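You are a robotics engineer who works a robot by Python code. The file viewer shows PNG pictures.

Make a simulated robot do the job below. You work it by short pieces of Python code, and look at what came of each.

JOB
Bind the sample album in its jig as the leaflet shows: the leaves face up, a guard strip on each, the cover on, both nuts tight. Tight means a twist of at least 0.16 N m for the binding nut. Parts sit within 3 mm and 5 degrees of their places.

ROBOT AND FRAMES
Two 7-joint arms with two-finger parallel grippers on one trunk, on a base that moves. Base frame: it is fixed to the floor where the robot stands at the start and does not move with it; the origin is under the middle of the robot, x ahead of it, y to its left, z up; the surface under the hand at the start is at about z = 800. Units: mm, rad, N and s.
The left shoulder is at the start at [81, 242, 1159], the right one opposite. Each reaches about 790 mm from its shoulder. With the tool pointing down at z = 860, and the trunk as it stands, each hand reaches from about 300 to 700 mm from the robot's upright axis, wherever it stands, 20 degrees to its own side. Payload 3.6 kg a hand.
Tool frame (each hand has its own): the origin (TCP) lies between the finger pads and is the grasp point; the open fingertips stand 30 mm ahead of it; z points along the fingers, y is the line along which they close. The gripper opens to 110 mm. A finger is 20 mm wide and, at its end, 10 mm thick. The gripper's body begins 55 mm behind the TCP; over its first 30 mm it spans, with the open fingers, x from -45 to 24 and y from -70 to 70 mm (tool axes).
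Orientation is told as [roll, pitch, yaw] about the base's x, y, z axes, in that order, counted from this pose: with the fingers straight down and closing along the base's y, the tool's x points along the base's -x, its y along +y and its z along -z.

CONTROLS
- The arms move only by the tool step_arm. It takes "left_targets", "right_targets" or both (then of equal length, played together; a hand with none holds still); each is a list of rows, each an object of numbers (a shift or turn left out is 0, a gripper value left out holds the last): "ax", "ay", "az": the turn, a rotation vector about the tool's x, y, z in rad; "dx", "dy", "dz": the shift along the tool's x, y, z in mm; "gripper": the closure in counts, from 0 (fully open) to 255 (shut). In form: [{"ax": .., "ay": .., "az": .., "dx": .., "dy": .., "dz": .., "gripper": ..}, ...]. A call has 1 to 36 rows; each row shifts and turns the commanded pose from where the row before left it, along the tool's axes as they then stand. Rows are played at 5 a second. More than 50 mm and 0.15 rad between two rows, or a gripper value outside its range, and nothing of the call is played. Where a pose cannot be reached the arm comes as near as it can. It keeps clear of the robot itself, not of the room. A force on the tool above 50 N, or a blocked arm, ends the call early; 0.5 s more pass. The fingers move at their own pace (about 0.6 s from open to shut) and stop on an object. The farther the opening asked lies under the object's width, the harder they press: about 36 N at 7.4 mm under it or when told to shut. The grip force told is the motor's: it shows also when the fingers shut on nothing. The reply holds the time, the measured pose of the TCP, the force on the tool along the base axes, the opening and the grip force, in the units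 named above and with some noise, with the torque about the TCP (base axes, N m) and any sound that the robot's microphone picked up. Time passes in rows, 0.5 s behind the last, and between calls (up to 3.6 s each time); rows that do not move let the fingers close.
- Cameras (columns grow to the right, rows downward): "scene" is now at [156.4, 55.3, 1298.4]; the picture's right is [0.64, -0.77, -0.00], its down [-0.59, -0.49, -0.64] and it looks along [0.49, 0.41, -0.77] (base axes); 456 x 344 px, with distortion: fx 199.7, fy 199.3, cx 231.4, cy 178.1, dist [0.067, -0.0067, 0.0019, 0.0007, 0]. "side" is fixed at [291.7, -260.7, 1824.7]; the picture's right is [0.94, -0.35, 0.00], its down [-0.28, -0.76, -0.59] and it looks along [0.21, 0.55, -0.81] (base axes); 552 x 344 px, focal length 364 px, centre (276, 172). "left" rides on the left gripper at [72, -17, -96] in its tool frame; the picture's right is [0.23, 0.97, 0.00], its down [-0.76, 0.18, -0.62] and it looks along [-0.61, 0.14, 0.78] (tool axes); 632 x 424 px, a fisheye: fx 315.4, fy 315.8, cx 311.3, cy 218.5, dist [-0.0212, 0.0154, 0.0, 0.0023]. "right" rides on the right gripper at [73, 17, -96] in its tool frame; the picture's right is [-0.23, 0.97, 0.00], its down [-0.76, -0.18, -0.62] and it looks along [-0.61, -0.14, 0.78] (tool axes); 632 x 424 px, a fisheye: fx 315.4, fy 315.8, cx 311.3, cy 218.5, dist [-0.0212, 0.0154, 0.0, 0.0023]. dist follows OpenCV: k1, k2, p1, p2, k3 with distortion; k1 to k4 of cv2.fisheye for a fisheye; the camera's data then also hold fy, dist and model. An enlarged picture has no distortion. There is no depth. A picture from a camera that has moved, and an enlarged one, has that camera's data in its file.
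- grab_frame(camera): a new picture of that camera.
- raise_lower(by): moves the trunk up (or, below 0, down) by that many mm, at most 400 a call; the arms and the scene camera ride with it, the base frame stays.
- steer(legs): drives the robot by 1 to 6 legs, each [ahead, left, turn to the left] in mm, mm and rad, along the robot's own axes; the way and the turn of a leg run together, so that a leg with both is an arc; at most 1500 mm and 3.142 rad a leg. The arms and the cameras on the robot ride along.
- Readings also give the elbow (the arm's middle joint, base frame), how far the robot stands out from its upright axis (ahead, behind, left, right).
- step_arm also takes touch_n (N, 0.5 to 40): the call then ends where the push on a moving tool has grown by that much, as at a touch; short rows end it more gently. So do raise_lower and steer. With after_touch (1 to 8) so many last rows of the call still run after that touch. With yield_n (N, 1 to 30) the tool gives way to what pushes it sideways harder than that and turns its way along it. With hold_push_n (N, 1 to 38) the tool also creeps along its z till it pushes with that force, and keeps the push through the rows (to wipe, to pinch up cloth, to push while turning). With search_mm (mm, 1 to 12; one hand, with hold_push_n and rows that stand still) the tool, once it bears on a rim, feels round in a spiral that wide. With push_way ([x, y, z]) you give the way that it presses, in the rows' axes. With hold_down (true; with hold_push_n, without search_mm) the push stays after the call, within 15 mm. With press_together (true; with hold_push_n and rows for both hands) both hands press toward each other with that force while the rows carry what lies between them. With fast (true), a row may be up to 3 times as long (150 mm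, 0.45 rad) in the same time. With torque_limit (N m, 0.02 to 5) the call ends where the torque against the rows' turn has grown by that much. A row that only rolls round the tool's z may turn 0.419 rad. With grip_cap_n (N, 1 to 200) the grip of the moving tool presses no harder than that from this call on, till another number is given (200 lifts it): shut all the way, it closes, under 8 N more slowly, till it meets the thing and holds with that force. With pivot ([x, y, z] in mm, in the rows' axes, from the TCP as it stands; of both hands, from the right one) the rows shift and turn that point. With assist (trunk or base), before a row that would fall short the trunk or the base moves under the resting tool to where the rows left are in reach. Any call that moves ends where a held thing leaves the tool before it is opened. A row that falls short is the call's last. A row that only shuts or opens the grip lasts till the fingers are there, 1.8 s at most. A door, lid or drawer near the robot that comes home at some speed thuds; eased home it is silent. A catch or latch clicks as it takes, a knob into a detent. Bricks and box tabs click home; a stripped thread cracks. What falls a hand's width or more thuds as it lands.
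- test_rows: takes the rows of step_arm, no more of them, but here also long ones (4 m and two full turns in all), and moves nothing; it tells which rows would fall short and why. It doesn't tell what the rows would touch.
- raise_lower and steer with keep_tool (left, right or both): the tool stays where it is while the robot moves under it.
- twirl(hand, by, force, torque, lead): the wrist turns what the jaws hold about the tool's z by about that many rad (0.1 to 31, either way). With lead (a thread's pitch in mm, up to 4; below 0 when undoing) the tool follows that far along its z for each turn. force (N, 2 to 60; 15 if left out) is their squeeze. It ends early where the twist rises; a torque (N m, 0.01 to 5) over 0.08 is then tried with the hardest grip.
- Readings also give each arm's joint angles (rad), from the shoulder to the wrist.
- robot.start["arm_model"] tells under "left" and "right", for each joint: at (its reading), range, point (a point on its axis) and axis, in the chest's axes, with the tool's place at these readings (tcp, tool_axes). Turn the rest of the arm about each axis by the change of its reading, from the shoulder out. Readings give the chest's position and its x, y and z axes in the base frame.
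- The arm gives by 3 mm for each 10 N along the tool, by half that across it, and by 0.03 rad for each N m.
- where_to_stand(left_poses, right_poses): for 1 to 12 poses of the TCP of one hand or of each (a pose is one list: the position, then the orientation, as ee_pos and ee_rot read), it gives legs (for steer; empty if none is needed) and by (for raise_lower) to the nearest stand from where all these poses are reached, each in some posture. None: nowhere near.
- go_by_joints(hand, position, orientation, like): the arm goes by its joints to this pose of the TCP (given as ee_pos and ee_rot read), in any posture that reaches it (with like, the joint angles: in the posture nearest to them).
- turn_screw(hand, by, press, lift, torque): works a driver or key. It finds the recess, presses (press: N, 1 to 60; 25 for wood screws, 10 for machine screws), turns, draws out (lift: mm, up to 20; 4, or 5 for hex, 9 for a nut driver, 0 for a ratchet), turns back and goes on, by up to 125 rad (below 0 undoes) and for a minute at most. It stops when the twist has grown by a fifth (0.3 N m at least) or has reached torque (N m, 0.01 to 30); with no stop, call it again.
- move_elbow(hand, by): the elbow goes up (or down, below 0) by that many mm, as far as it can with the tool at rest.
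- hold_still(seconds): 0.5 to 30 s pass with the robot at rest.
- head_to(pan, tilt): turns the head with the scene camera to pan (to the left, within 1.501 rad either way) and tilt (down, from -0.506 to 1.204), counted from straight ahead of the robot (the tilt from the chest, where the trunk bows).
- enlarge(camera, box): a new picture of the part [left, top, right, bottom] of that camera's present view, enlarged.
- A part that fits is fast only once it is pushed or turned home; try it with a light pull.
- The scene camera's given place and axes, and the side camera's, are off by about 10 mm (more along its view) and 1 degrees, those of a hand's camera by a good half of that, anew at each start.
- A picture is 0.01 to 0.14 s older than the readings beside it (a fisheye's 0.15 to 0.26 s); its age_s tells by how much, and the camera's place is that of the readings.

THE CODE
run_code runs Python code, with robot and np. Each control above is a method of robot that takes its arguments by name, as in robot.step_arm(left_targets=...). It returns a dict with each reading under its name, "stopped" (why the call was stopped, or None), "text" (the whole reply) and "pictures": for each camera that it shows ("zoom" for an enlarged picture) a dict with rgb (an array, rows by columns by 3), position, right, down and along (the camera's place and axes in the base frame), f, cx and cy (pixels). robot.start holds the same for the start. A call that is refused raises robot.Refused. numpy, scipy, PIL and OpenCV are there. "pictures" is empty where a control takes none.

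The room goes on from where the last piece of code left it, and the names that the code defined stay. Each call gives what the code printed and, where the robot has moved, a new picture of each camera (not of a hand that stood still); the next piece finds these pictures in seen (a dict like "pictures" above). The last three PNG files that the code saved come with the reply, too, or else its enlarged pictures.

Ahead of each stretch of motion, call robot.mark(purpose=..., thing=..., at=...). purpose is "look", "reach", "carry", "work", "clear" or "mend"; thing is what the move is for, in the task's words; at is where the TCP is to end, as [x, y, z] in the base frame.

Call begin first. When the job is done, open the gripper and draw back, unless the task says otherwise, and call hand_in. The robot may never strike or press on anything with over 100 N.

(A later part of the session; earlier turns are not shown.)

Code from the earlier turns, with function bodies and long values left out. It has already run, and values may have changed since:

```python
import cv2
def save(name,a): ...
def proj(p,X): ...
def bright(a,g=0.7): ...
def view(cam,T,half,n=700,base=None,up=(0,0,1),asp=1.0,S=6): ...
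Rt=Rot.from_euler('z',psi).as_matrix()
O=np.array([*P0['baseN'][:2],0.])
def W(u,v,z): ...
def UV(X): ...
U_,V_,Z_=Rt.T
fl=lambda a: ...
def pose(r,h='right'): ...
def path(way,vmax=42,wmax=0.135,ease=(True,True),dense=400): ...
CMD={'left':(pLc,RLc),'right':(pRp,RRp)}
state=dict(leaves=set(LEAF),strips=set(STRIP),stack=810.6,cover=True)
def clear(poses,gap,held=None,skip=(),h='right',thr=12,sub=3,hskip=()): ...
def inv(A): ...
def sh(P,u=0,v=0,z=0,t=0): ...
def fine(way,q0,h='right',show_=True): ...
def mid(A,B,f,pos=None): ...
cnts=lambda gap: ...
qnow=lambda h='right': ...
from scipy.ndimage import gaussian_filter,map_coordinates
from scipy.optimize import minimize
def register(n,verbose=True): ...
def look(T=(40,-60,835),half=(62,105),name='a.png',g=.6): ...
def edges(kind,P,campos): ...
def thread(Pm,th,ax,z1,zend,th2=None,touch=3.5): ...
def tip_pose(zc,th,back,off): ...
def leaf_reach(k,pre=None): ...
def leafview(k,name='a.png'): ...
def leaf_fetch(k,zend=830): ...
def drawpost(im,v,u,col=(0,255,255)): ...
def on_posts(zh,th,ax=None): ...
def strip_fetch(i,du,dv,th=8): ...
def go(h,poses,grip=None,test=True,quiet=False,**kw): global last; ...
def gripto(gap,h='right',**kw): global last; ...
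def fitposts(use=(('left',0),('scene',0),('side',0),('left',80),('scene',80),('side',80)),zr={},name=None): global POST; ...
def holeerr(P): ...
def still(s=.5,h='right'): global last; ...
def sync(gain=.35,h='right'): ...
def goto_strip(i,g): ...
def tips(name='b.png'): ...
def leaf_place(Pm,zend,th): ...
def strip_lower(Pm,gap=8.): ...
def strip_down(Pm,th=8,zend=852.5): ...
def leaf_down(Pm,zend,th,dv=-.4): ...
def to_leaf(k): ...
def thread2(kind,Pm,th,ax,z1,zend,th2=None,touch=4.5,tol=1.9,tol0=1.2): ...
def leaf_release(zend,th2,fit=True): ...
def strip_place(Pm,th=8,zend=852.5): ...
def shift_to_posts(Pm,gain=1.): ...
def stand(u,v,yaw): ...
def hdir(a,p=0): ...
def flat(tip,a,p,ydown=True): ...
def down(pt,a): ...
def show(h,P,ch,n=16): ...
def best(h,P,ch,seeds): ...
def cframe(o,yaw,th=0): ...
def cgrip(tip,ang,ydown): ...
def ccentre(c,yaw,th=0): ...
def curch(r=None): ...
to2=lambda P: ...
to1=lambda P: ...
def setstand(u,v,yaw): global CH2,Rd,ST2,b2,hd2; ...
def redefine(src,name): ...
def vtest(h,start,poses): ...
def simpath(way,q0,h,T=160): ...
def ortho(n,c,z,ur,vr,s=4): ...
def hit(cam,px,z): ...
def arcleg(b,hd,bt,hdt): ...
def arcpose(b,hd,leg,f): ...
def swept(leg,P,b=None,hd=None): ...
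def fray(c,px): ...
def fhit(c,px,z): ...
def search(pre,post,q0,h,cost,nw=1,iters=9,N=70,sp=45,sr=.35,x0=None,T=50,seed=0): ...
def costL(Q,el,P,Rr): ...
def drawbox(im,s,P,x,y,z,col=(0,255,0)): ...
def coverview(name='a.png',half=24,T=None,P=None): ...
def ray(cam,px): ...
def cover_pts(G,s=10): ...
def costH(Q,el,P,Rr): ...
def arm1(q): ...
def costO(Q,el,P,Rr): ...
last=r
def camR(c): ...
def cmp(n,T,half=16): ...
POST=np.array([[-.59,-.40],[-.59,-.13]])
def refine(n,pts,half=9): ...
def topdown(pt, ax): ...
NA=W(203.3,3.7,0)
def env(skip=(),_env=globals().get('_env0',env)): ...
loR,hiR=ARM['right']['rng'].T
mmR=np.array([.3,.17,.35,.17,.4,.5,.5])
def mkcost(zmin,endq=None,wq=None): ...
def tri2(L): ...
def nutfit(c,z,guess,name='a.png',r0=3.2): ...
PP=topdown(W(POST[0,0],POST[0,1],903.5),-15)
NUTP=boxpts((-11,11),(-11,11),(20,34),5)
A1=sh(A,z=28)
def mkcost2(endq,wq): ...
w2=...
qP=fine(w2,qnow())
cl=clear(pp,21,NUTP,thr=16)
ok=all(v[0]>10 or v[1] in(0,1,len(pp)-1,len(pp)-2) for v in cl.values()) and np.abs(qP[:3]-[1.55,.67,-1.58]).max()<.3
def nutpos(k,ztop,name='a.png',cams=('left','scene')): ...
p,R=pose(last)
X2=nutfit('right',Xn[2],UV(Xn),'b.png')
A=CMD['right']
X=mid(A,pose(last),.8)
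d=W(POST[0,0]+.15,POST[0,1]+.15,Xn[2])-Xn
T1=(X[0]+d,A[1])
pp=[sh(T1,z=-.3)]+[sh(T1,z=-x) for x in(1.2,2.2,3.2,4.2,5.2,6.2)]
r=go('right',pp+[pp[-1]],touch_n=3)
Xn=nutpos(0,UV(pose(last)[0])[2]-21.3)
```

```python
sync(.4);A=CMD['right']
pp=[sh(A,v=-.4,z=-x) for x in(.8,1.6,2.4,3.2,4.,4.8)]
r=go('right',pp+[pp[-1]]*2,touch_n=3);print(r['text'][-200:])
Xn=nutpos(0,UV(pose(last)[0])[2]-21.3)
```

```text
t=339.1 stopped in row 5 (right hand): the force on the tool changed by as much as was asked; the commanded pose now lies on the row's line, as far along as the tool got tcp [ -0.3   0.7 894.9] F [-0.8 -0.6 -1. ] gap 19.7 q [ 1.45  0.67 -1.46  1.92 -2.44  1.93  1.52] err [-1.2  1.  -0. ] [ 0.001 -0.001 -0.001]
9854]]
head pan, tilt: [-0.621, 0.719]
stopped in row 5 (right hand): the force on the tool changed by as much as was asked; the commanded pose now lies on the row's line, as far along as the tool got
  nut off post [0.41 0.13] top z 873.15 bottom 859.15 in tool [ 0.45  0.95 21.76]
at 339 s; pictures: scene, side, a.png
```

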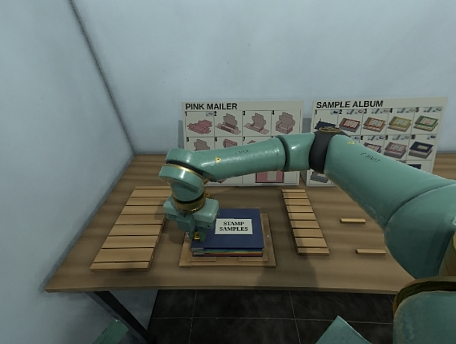

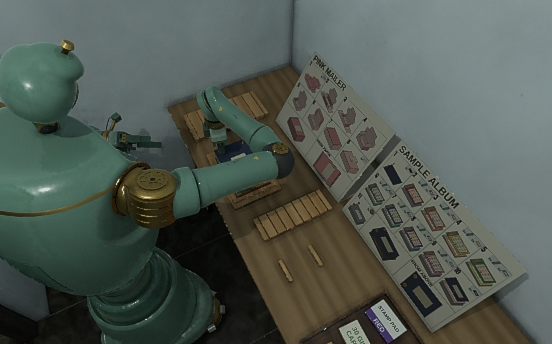

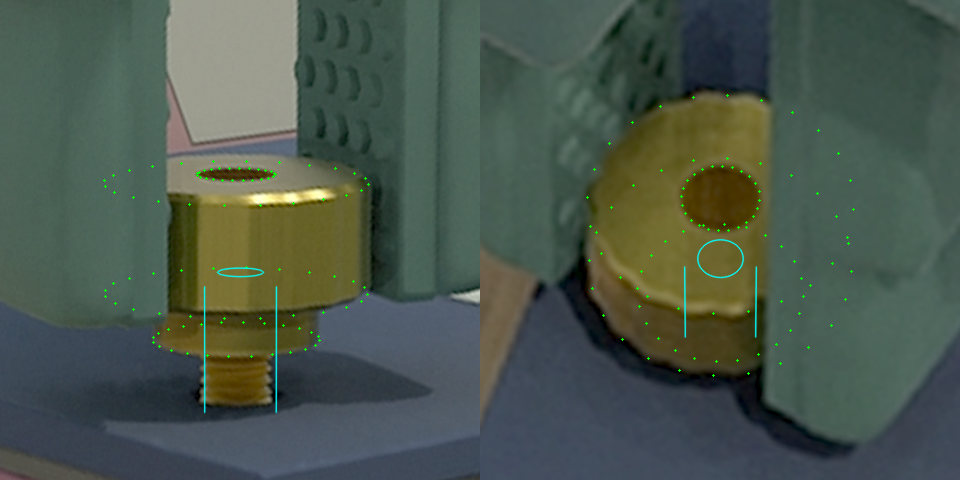

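```python
robot.mark(purpose='work',thing='binding nut',at=fl(W(POST[0,0],POST[0,1],888)))
r=robot.step_arm(right_targets=[dict(az=.145)]*10,pivot=[-1.3,0,0],hold_push_n=3);last=r
def rep(r):
    p,R=pose(r);print('t=%.1f'%r['t'],r['stopped'],'tcp',UV(p).round(1),'F',(np.array(r.get('right_mean force',r['right_ft_force']))@Rt).round(1),'T',r['right_torque'],'gap',r['right_finger_gap'],'q7 %.2f'%r['right_joint angles'][6],'tilt',(R[:,2]@Rt).round(3));print('   ',r['text'].split('head pan, tilt')[-1][:700])
rep(r);CMD['right']=pose(r)
def nutlook(k,name='a.png'):
    c0=W(80*k+POST[k,0],POST[k,1],862);ims=[]
    for n in('left','scene'):
        s=view(n,c0,20,n=480,base=register(n,False),asp=1.3);im=bright(s['rgb'],.6);drawpost(im,s,80*k);ims.append(im)
    save(name,np.hstack(ims))
nutlook(0)
```

```text
t=341.5 None tcp [  1.1   0.  893.8] F [0.9 2.2 3.9] T [0.01, 0.07, 0.02] gap 19.7 q7 2.78 tilt [ 0.002  0.001 -1.   ]
    : [-0.621, 0.719]
at 341 s; pictures: scene, right, side, a.png
```

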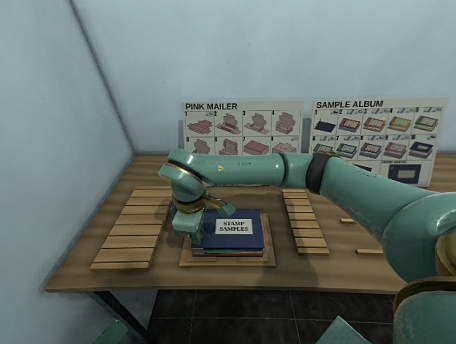

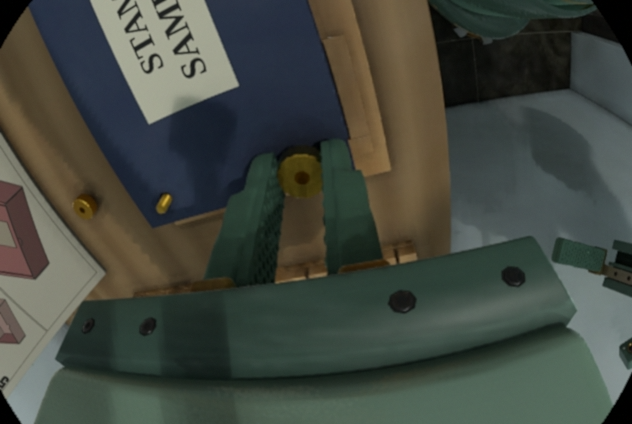

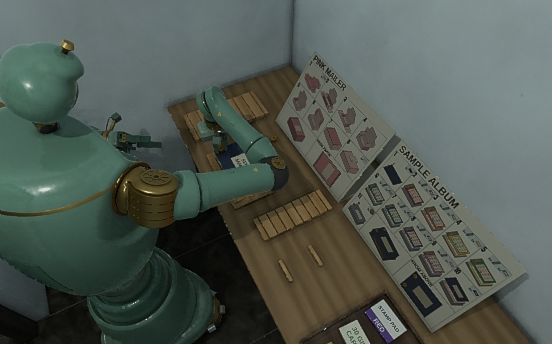

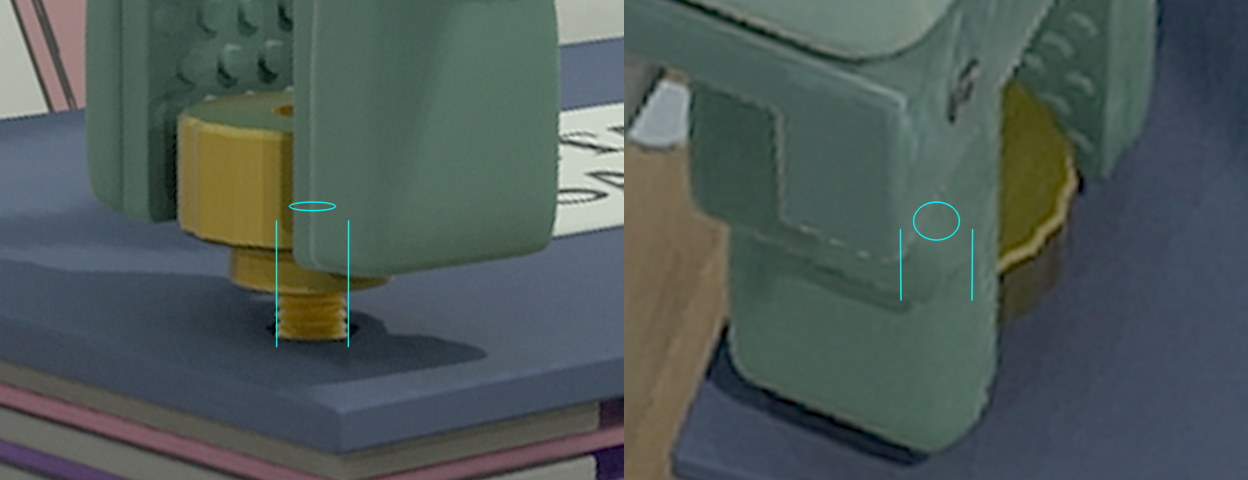

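```python
p,R=pose(last);d=R.T@(.2*U_+1.5*V_+.3*Z_)
rows=[dict(gripper=cnts(28))]+[dict(dx=float(d[0]),dy=float(d[1]),dz=float(d[2]),az=-.12)]+[dict(az=-.25)]+[dict(az=-.41)]*7+[dict(az=-.25),dict(az=-.1),dict(),dict()]
r=robot.step_arm(right_targets=rows);last=r;rep(r);CMD['right']=pose(r)
Xn=nutpos(0,872.6);p,R=pose(last);X2=nutfit('right',Xn[2],UV(Xn),'b.png');print('hand camera: nut in tool',(R.T@(X2-p)).round(2),'table',((X2-p)@Rt).round(2))
```

```text
t=345.9 None tcp [ -1.4  -0.1 893.2] F [-0.2 -0.   0.1] T [-0.03, 0.06, 0.03] gap 27.5 q7 -0.43 tilt [ 0.002 -0.004 -1.   ]
    : [-0.621, 0.719]
  nut off post [ 2.81 -2.32] top z 872.31 bottom 858.31 in tool [-3.63  2.68 20.91]
hand camera: nut in tool [-2.35  0.02 20.9 ] table [  0.79  -2.32 -20.89]
at 346 s; pictures: scene, right, side, a.png, b.png
```

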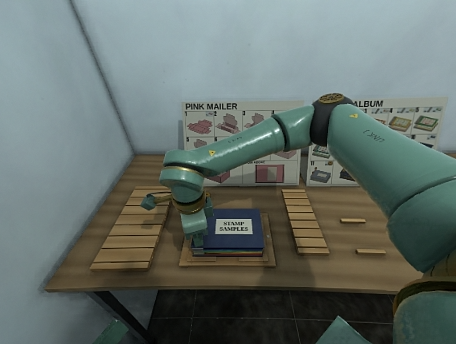

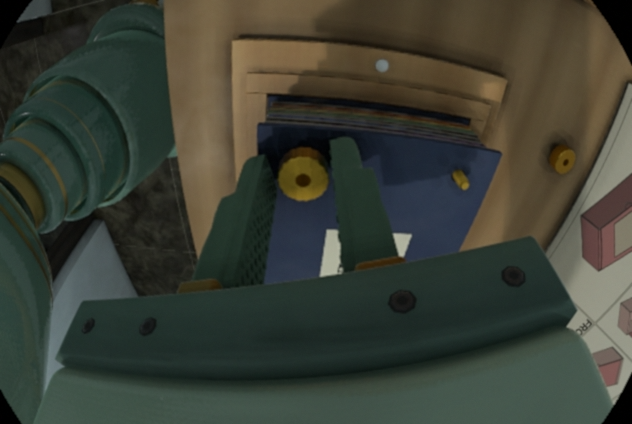

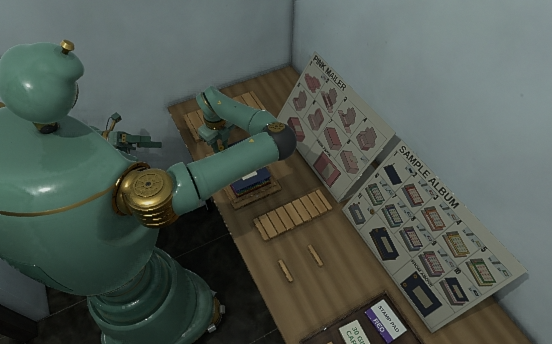

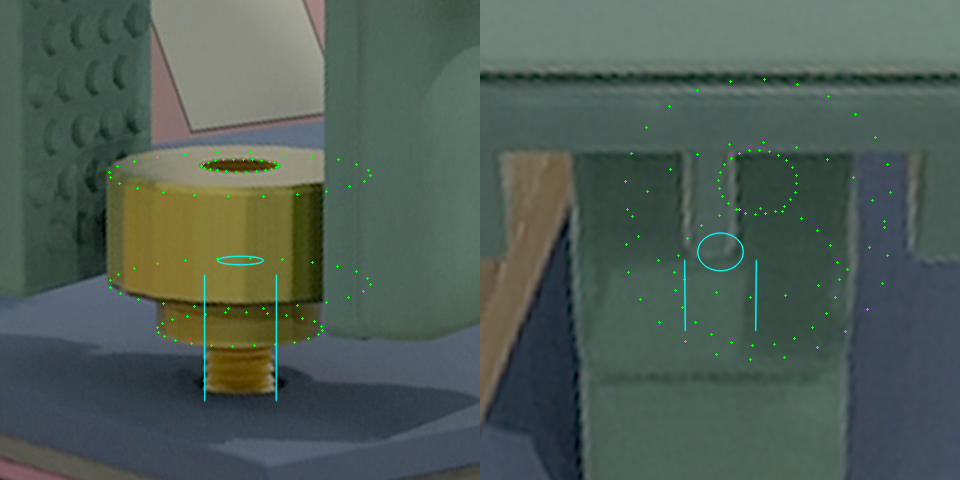

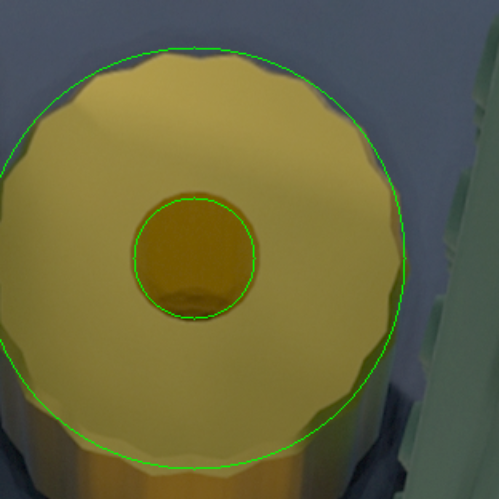

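```python
r=robot.step_arm(right_targets=[dict(dx=-1.4),dict()]);last=r
p,R=pose(last);X2=nutfit('right',UV(p)[2]-20.3,[0,0],'b.png');print('hand camera: nut in tool',(R.T@(X2-p)).round(2))
r=robot.twirl(hand='right',by=19.,force=8.,torque=.24,lead=1.);last=r;rep(r);CMD['right']=pose(r)
nutlook(0);look(name='c.png')
```

```text
hand camera: nut in tool [-1.05  0.8  20.31]
t=401.0 None tcp [  0.9  -0.6 889.8] F [ 0.3 -0.1 -0.3] T [-0.02, 0.02, -0.01] gap 34.7 q7 2.56 tilt [ 0.002 -0.009 -1.   ]
    : [-0.621, 0.719]
fingers rolled: 19.007
strokes: 7
at 401 s; pictures: scene, right, side, b.png, a.png, c.png
```

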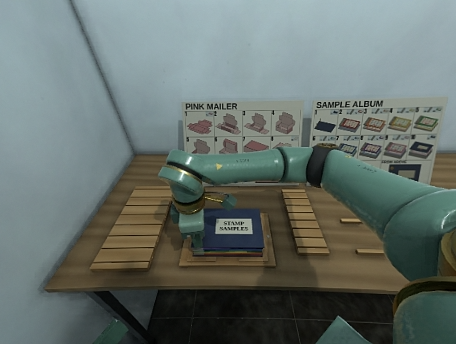

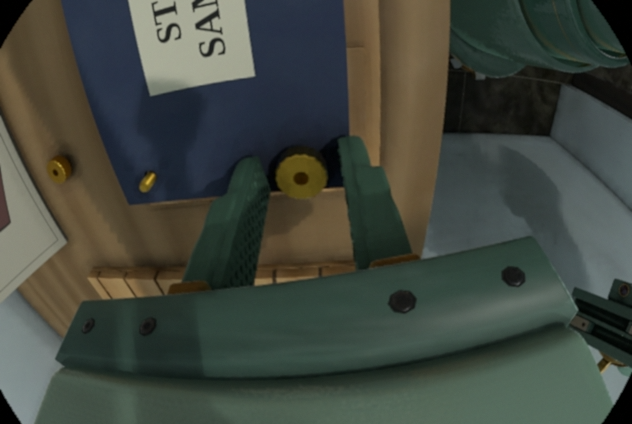

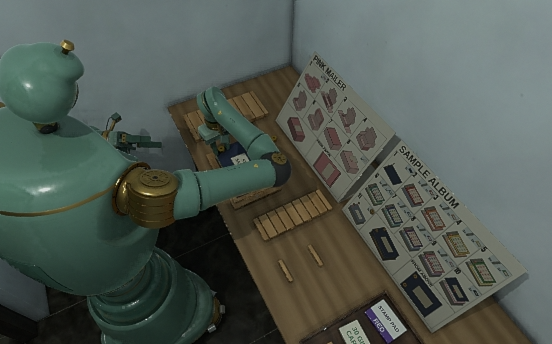

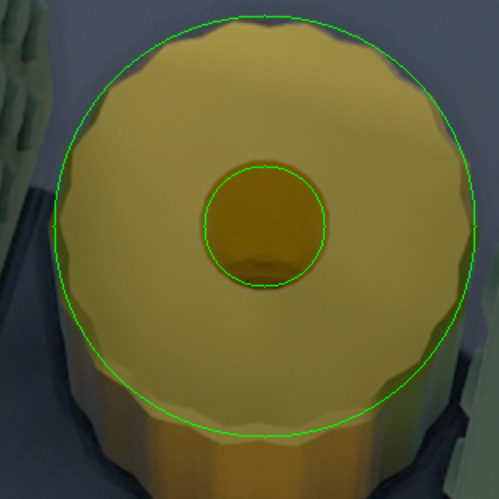

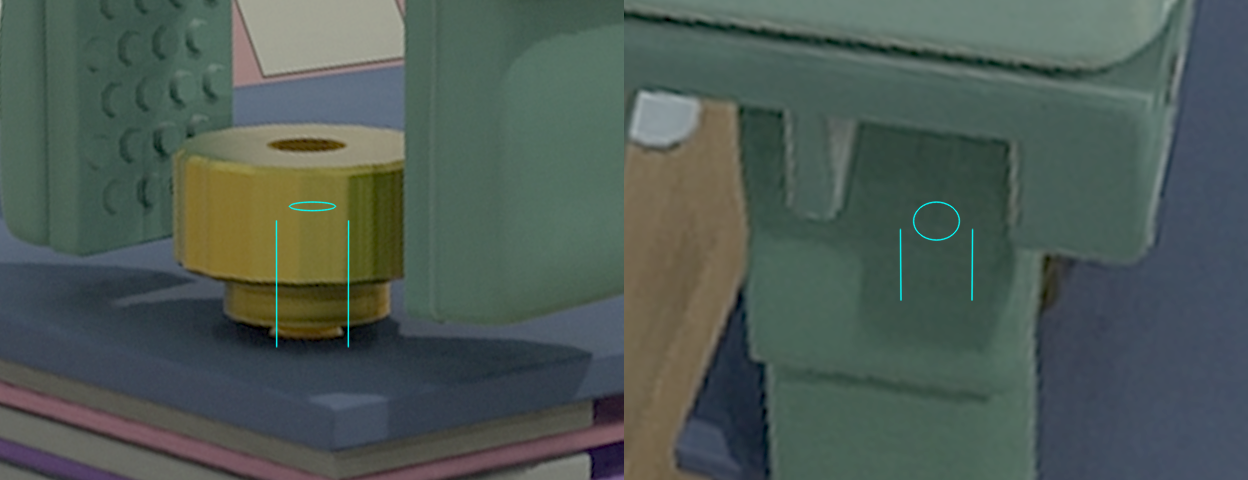

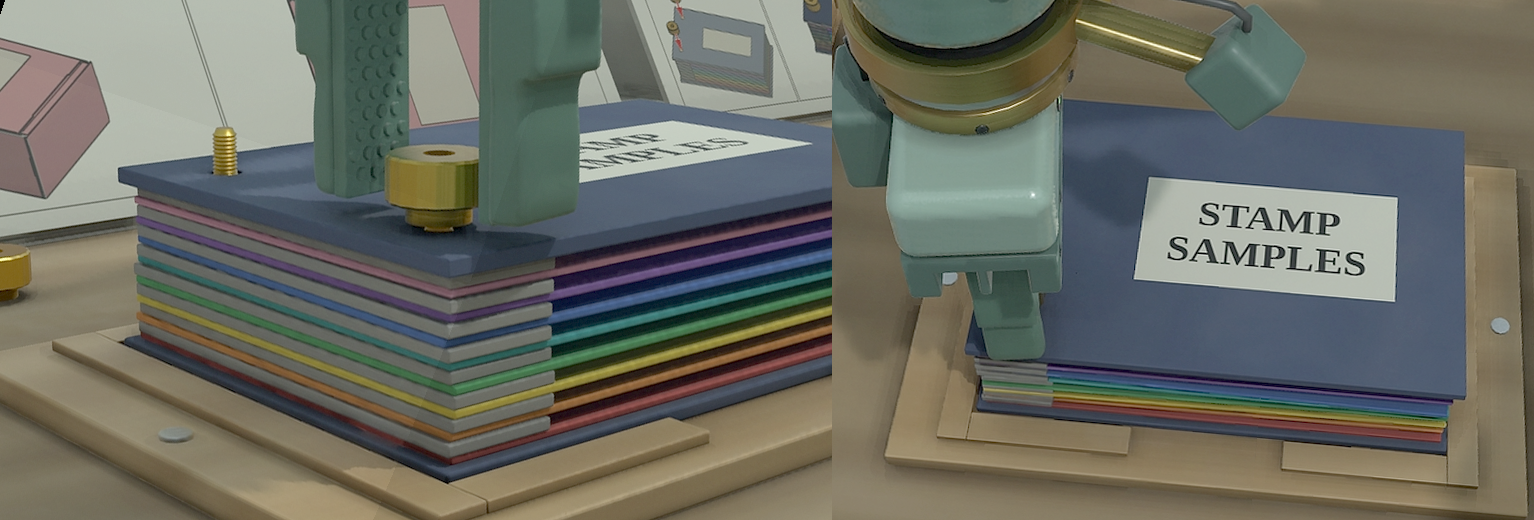

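```python
r=robot.twirl(hand='right',by=25.,force=8.,torque=.24,lead=1.);last=r;rep(r);CMD['right']=pose(r)
print({k:v for k,v in r.items() if k not in('text','pictures') and not k.startswith('left')})
nutlook(0);look(name='c.png')
```

```text
t=443.1 the twist at the wrist rose to the torque asked for tcp [ -0.8  -0.5 890.1] F [-0.   0.1  0.2] T [-0.02, -0.01, 0.01] gap 34.0 q7 1.39 tilt [-0.009 -0.008 -1.   ]
    : [-0.621, 0.719]
fingers rolled: 7.976
strokes: 5
stopped: the twist at the wrist rose to the torque asked for
{'stopped': 'the twist at the wrist rose to the torque asked for', 't': 443.1, 'right_ee_pos': [409.8, 538.4, 890.1], 'right_ee_rot': [0.009, -0.008, -3.123], 'right_ft_force': [0.0, 0.7, 0.4], 'right_mean force': [-0.06, 0.11, 0.18], 'right_torque': [-0.02, -0.01, 0.01], 'right_finger_gap': 34.0, 'right_finger_force': 0.0, 'right_joint angles': [1.497, 0.668, -1.525, 1.911, -2.372, 1.868, 1.391], 'right_elbow': [507.2, 268.1, 1098.8], 'trunk travel left (down, up)': [-276.0, 487.0], 'robot x, y, heading': [-20.0, 334.9, 0.762], 'stands out': [520.0, 326.0, 394.0, 474.0], 'chest position': [24.4, 376.4, 1163.0], 'chest axes': [[0.7136, 0.6795, -0.1703], [-0.6896, 0.7242, 0.0], [0.1233, 0.1174, 0.9854]], 'head pan, tilt': [-0.621, 0.719], 'fingers rolled': 7.976, 'strokes': 5}
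at 443 s; pictures: scene, right, side, a.png, c.png
```

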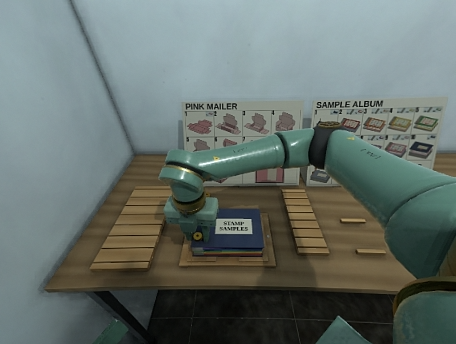

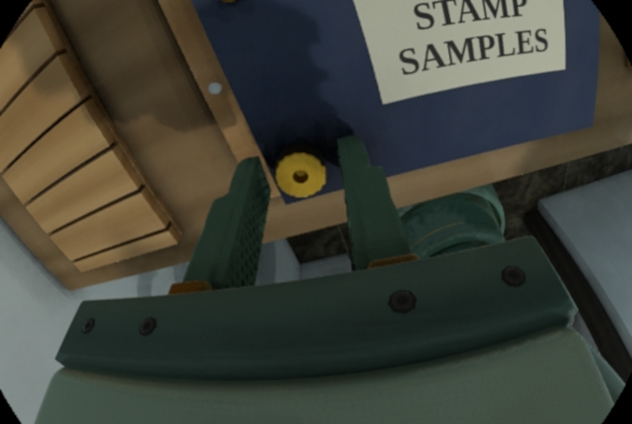

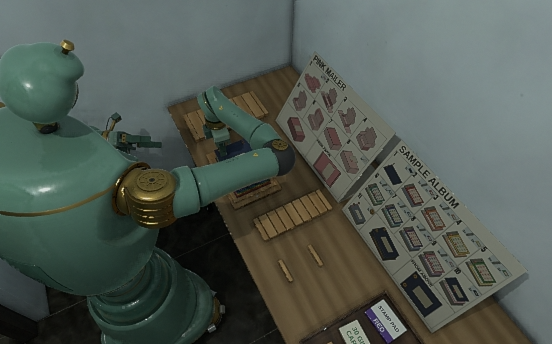

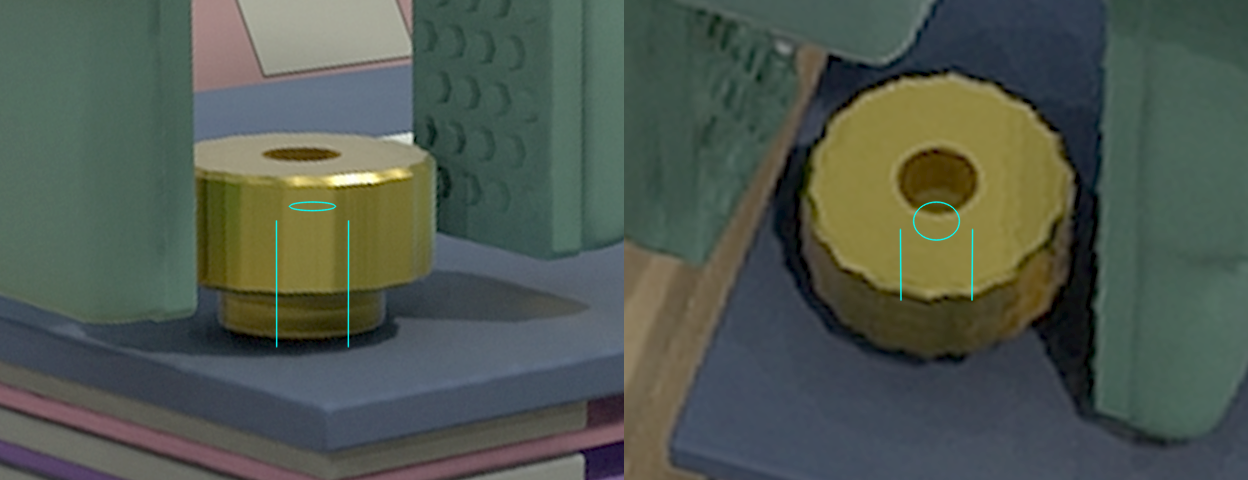

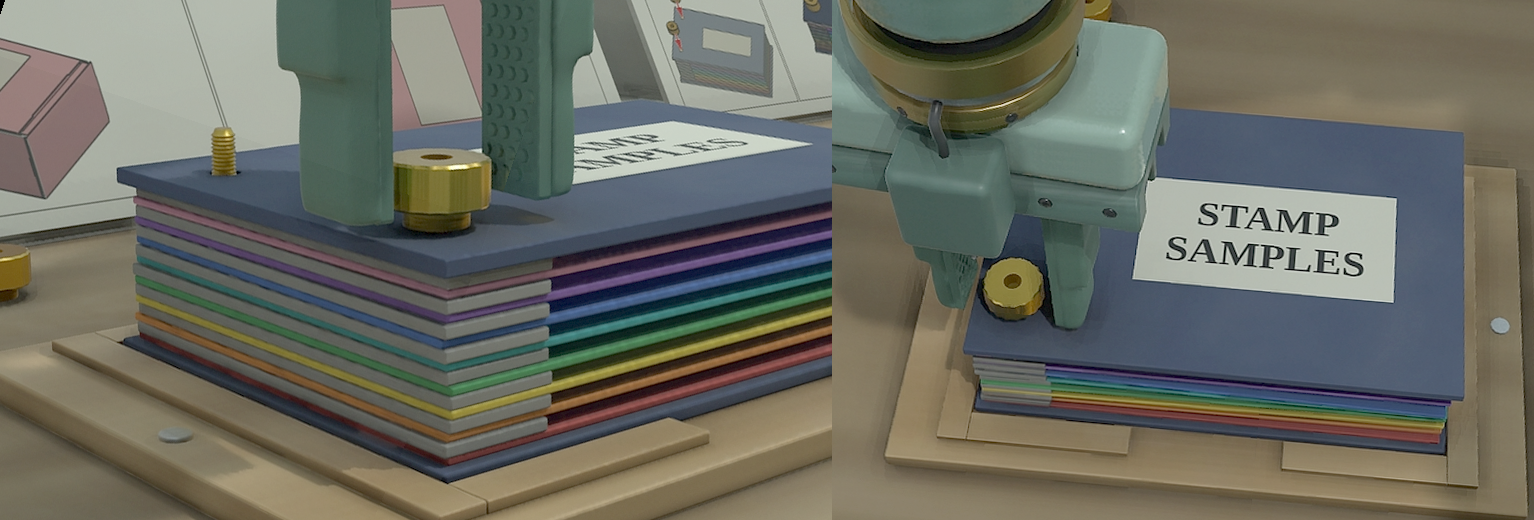

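```python
c=register('left',False)
a=view('left',W(0,0,858),9,n=540,base=c,asp=1.7);b_=view('left',NA+804*Z_,9,n=540,base=c,asp=1.3)
e=view('left',W(80,0,856),9,n=540,base=c,asp=1.3);f=view('left',W(-22,12,846),9,n=540,base=c,asp=1.7)
save('a.png',bright(np.vstack([np.hstack([a['rgb'],b_['rgb']]),np.hstack([f['rgb'],e['rgb']])]),.45))
```

```text
at 443 s; pictures: a.png
```

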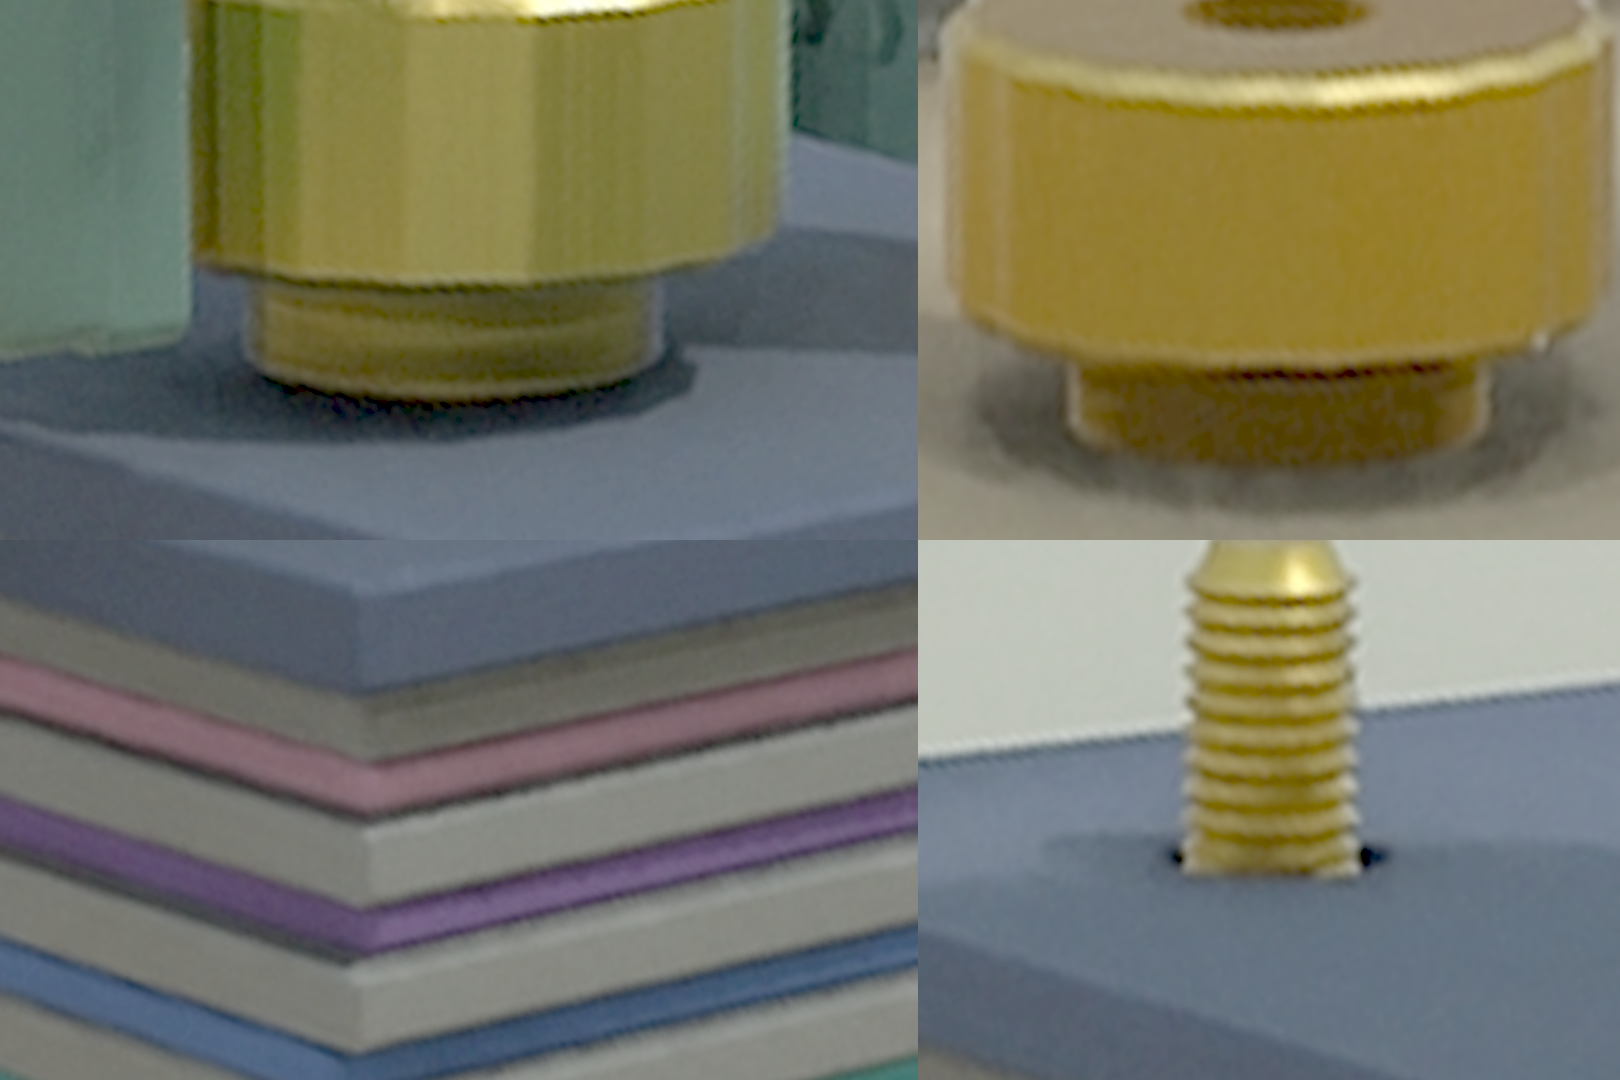

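```python
state['stack']=854.4;A=CMD['right'];A=(A[0],A[1]);A1=sh(A,z=24);NAc=W(203.3,3.7,0)
PA=topdown(NAc+866*Z_,80);M=(W(125,2,912),mid(A,PA,.6)[1])
w=[A,A1,M,sh(PA,z=14),PA];qe=fine(w,qnow());pp=path(w,vmax=34,wmax=.14);cl=clear(pp,34,skip=('postN',),thr=16);print(len(pp),cl)
assert all(v[0]>8 or v[1]<2 for v in cl.values())
robot.mark(purpose='reach',thing='second binding nut',at=fl(NAc+834*Z_))
r=go('right',pp+[pp[-1]]*3)
Xn=nutfit('right',813.3,UV(NAc));p,R=pose(last);print(UV(Xn).round(2),'in tool',(R.T@(Xn-p)).round(2))
fitposts(use=(('left',80),('scene',80),('side',80)),zr={k:(862,856) for k in('left','scene','side')},name='b.png')
```

```text
rows 15 margins [1.28 0.95 0.84 0.58 0.49 0.95 1.61] dq/row 0.24 elb zmin 1099 end [ 1.62  0.55 -1.72  1.06 -2.03  1.59 -0.71]
14 {('finger', 'stack'): (15.7, 0)}
t=446.6  tcp [206.    4.3 865.6] F [-0.1  0.1 -0.1] gap 34.0 q [ 1.63  0.55 -1.73  1.04 -2.02  1.59 -0.72] err [ 2.7  0.6 -0.4] [ 0.002  0.002 -0.001]
[204.3    3.95 813.3 ] in tool [-0.69 -1.47 52.3 ]
  posts u -0.48 v -0.14 -0.14 res [ 0.18 -0.44  0.65]
at 447 s; pictures: scene, right, side, a.png, b.png
```

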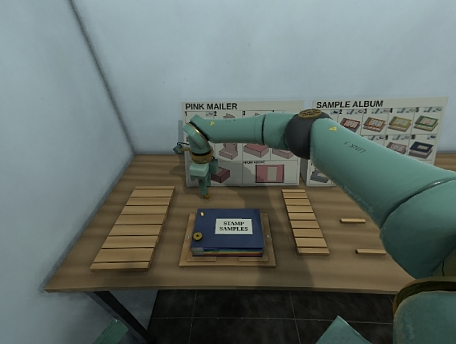

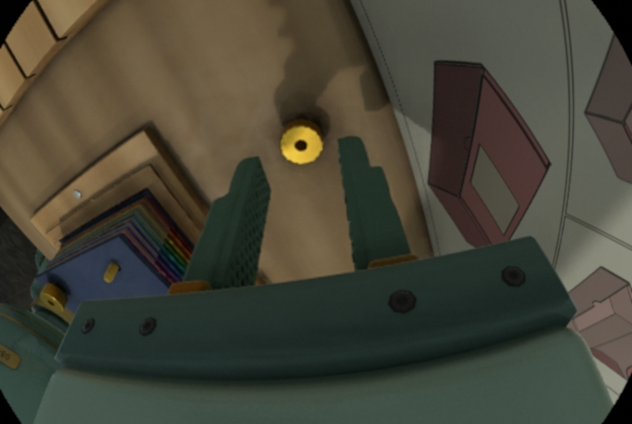

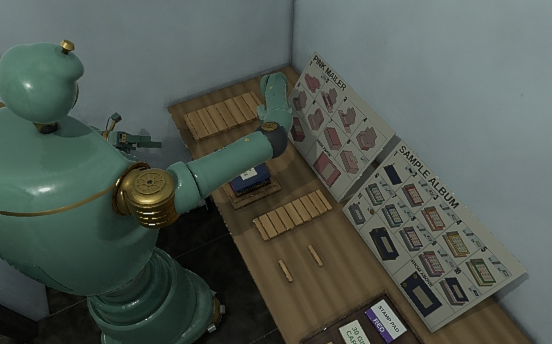

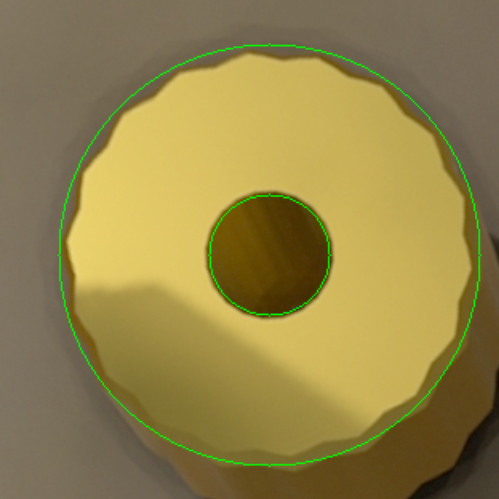

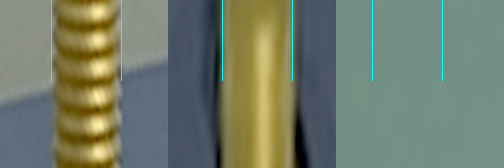

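```python
import inspect
fitposts(use=(('left',80),('scene',80)),zr={'left':(862,856),'scene':(862,856)},name='b.png')
X=nutfit('right',813.3,[204,4]);p,R=pose(last);print(UV(X).round(2),(R.T@(X-p)).round(2),UV(p).round(2),UV(CMD['right'][0]).round(2))
look(name='c.png')
```

```text
  posts u 0.25 v -0.41 -0.41 res [ 0. -0.]
[204.25   4.   813.3 ] [-0.65 -1.53 52.3 ] [205.96   4.25 865.6 ] [203.3   3.7 866. ]
at 447 s; pictures: b.png, a.png, c.png
```

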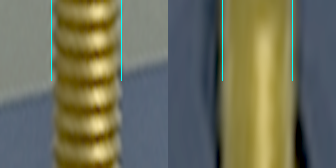

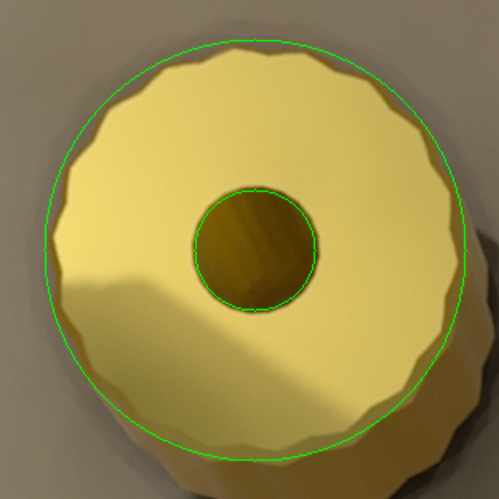

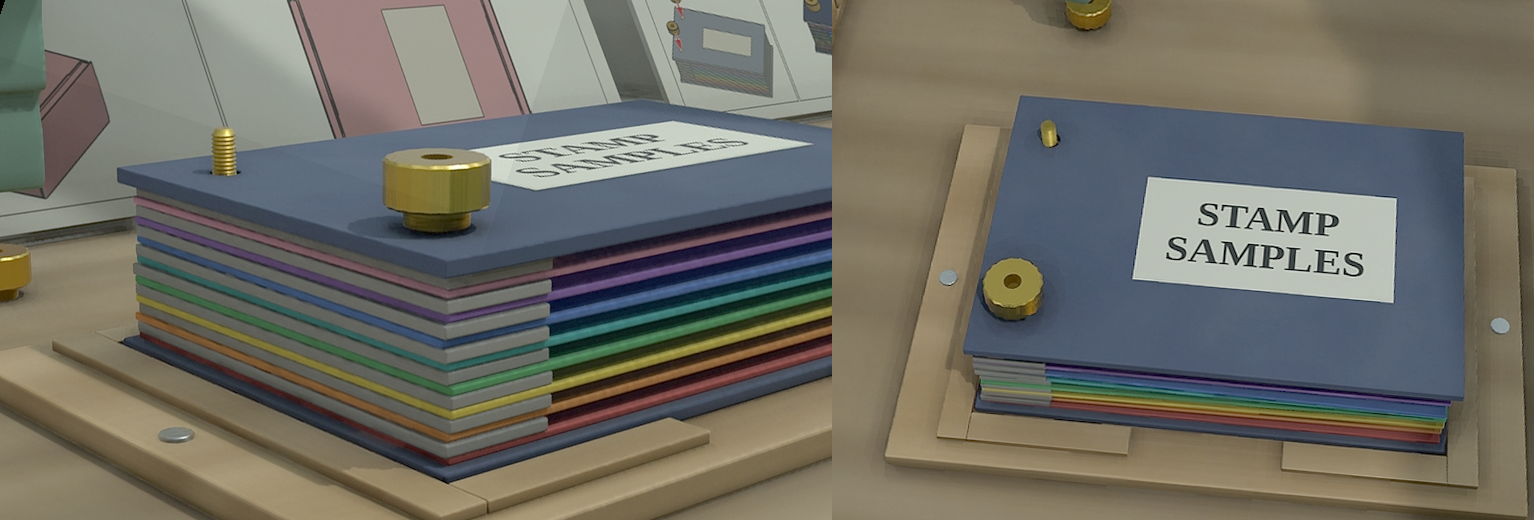

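```python
sync(.35)
T=topdown(W(204.0,4.2,834),80)
robot.mark(purpose='reach',thing='second binding nut',at=[float(x) for x in T[0]])
r=go('right',path([CMD['right'],T],vmax=14)+[T]*2,grip=cnts(30),touch_n=8)
X=nutfit('right',813.3,[204,4]);p,R=pose(last);print(UV(X).round(2),(R.T@(X-p)).round(2))
```

```text
t=448.6  tcp [204.9   2.8 836.1] F [-0.1  0.1  0.1] gap 29.7 q [ 1.57  0.52 -1.72  1.   -2.02  1.53 -0.71] err [ 0.9 -1.4  2.1] [ 0.003 -0.002 -0.001]
[203.5    0.92 813.3 ] [-2.13 -1.06 22.79]
at 449 s; pictures: scene, right, side, a.png
```

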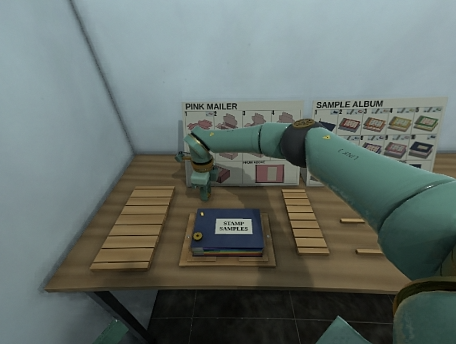

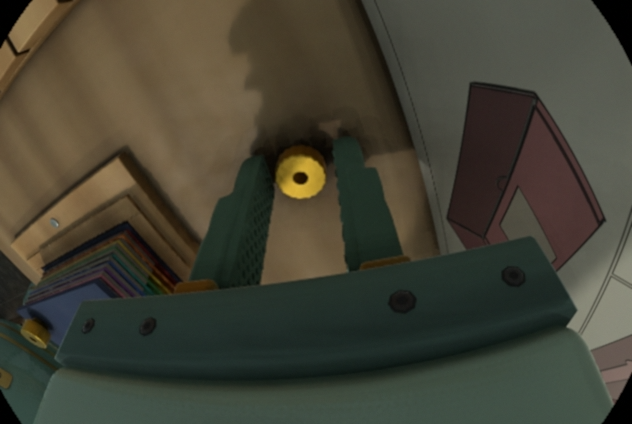

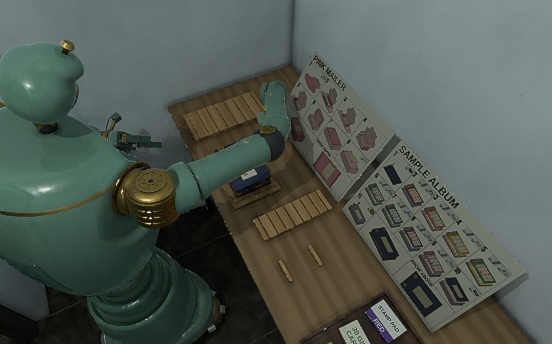

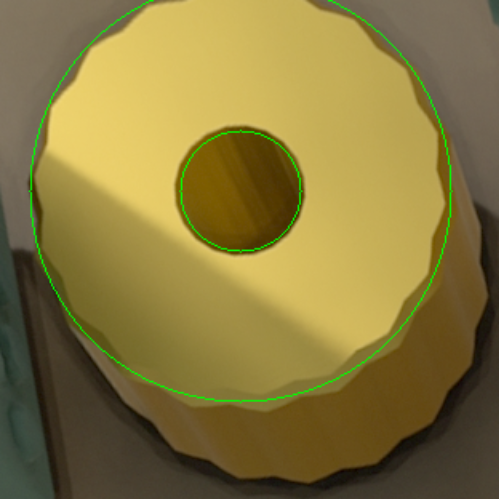

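```python
for z in (813.3,814.3,815.3,816.3):
    X=nutfit('right',z,[204,2]);print(z,(R.T@(X-p)).round(2))
ims=[]
for n in('left','scene'):
    s=view(n,W(204,4,815),28,n=480,base=register(n,False),asp=1.3);im=bright(s['rgb'],.6)
    t=np.linspace(0,2*np.pi,24,endpoint=False);circ=np.cos(t)[:,None]*U_+np.sin(t)[:,None]*V_
    for uv in proj(s,W(204.2,4,813.3)+11*circ): cv2.circle(im,tuple(np.round(uv).astype(int)),1,(0,255,0),-1)
    Pc,Rc=CMD['right']
    for y in(-15,15,-25,25):
        for x in(-10,10):
            uv=proj(s,(Pc+Rc@np.array([x,y,30.]))[None])[0];cv2.circle(im,tuple(np.round(uv).astype(int)),2,(255,0,0),-1)
    ims.append(im)
save('b.png',np.hstack(ims))
```

```text
813.3 [-2.15 -1.14 22.79]
814.3 [-1.51 -0.91 21.79]
815.3 [-0.97 -0.75 20.8 ]
816.3 [-0.42 -0.51 19.8 ]
at 449 s; pictures: a.png, b.png
```

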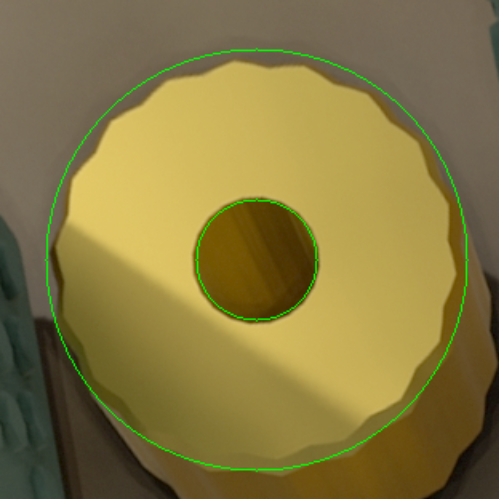

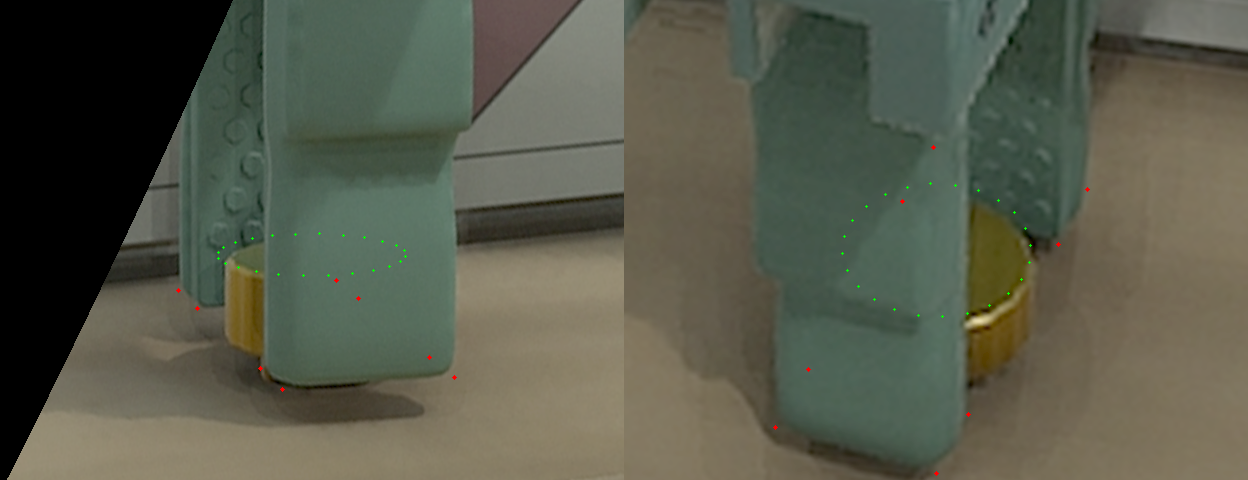

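```python
r=gripto(0)
X=nutfit('right',814.3,[204,3]);p,R=pose(last);print(UV(X).round(2),(R.T@(X-p)).round(2),UV(p).round(2))
T0=CMD['right']
Th=topdown(W(80+POST[1,0],POST[1,1],903.5),165)
way=[T0,sh(T0,z=30,u=-2),topdown(W(180,3,902),100),topdown(W(120,1,913),140),sh(Th,z=3,u=5),Th]
fine(way,qnow('right') if 'h' in inspect.signature(qnow).parameters else qnow())
pp=path(way);print(clear(pp,21,NUTP));print(np.array([UV(a[0]) for a in pp]).round(0))
```

```text
t=449.2 grip: gap 20.4 force 36.2 F [-0.2  0.2 -0. ]
[204.83   3.08 814.3 ] [-0.65  0.13 20.9 ] [204.78   3.69 835.2 ]
  rows 15 margins [1.16 0.92 0.7  0.83 0.84 1.23 1.27] dq/row 0.15 elb zmin 1107 end [ 1.8   0.68 -1.86  1.68 -2.01  1.56 -1.7 ]
{('finger', 'nutA'): (2.7, 0), ('held', 'table'): (10.7, 0), ('held', 'nutA'): (-1.3, 0), ('held', 'postF'): (4.5, 14), ('finger', 'postF'): (10.8, 14)}
[[204.   4. 846.]
 [201.   4. 871.]
 [193.   4. 890.]
 [186.   3. 898.]
 [177.   3. 903.]
 [167.   3. 906.]
 [156.   2. 909.]
 [145.   2. 911.]
 [134.   1. 912.]
 [123.   1. 913.]
 [114.   1. 913.]
 [108.   0. 912.]
 [102.  -0. 911.]
 [ 91.  -0. 908.]
 [ 80.  -0. 904.]]
at 449 s; pictures: scene, right, side, a.png
```

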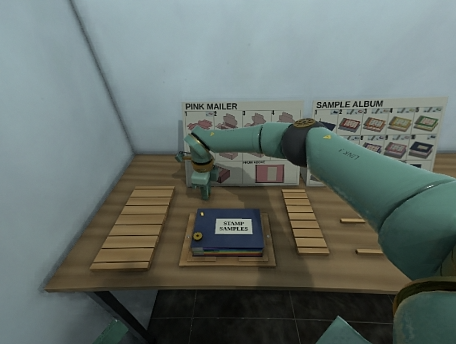

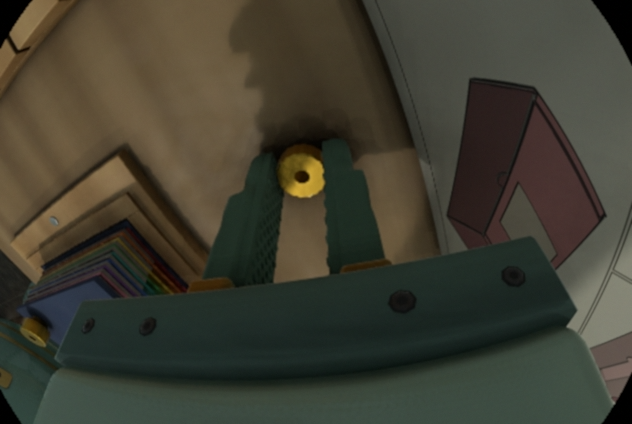

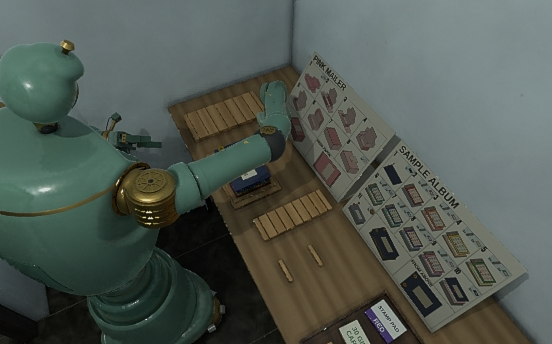

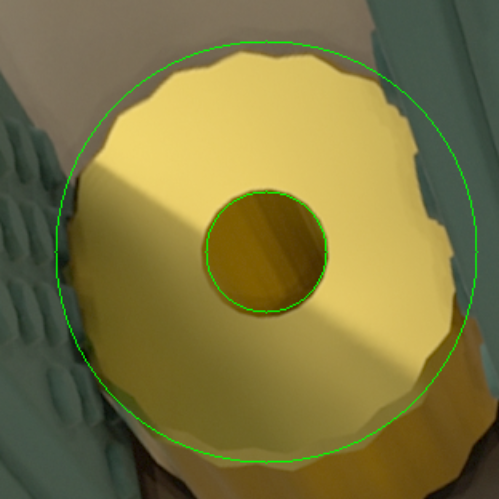

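```python
robot.mark(purpose='carry',thing='second binding nut',at=[float(x) for x in sh(Th,z=-8.5)[0]])
r=go('right',pp+[Th]*3)
Xn=nutpos(1,881.5)
```

```text
t=452.9  tcp [ 80.5  -0.4 904.1] F [ 0.1 -0.  -0.2] gap 20.4 q [ 1.81  0.68 -1.87  1.68 -2.01  1.56 -1.69] err [0.2 0.  0.6] [-0.003 -0.003 -0.006]
Traceback (most recent call last):
  File "code199", line 3, in <module>
    Xn=nutpos(1,881.5)
  File "code185", line 17, in nutpos
    drawpost(im,V[n],80*k);ims.append(im)
    ~~~~~~~~^^^^^^^^^^^^^^
  File "code72", line 5, in drawpost
    draw(im,v,circ(c,Rt,1.9),col)
              ~~~~^^^^^^^^^^
TypeError: 'numpy.ndarray' object is not callable
at 453 s; pictures: scene, right, side, 3446_zoom.png, 3447_zoom.png, 3448_zoom.png
```

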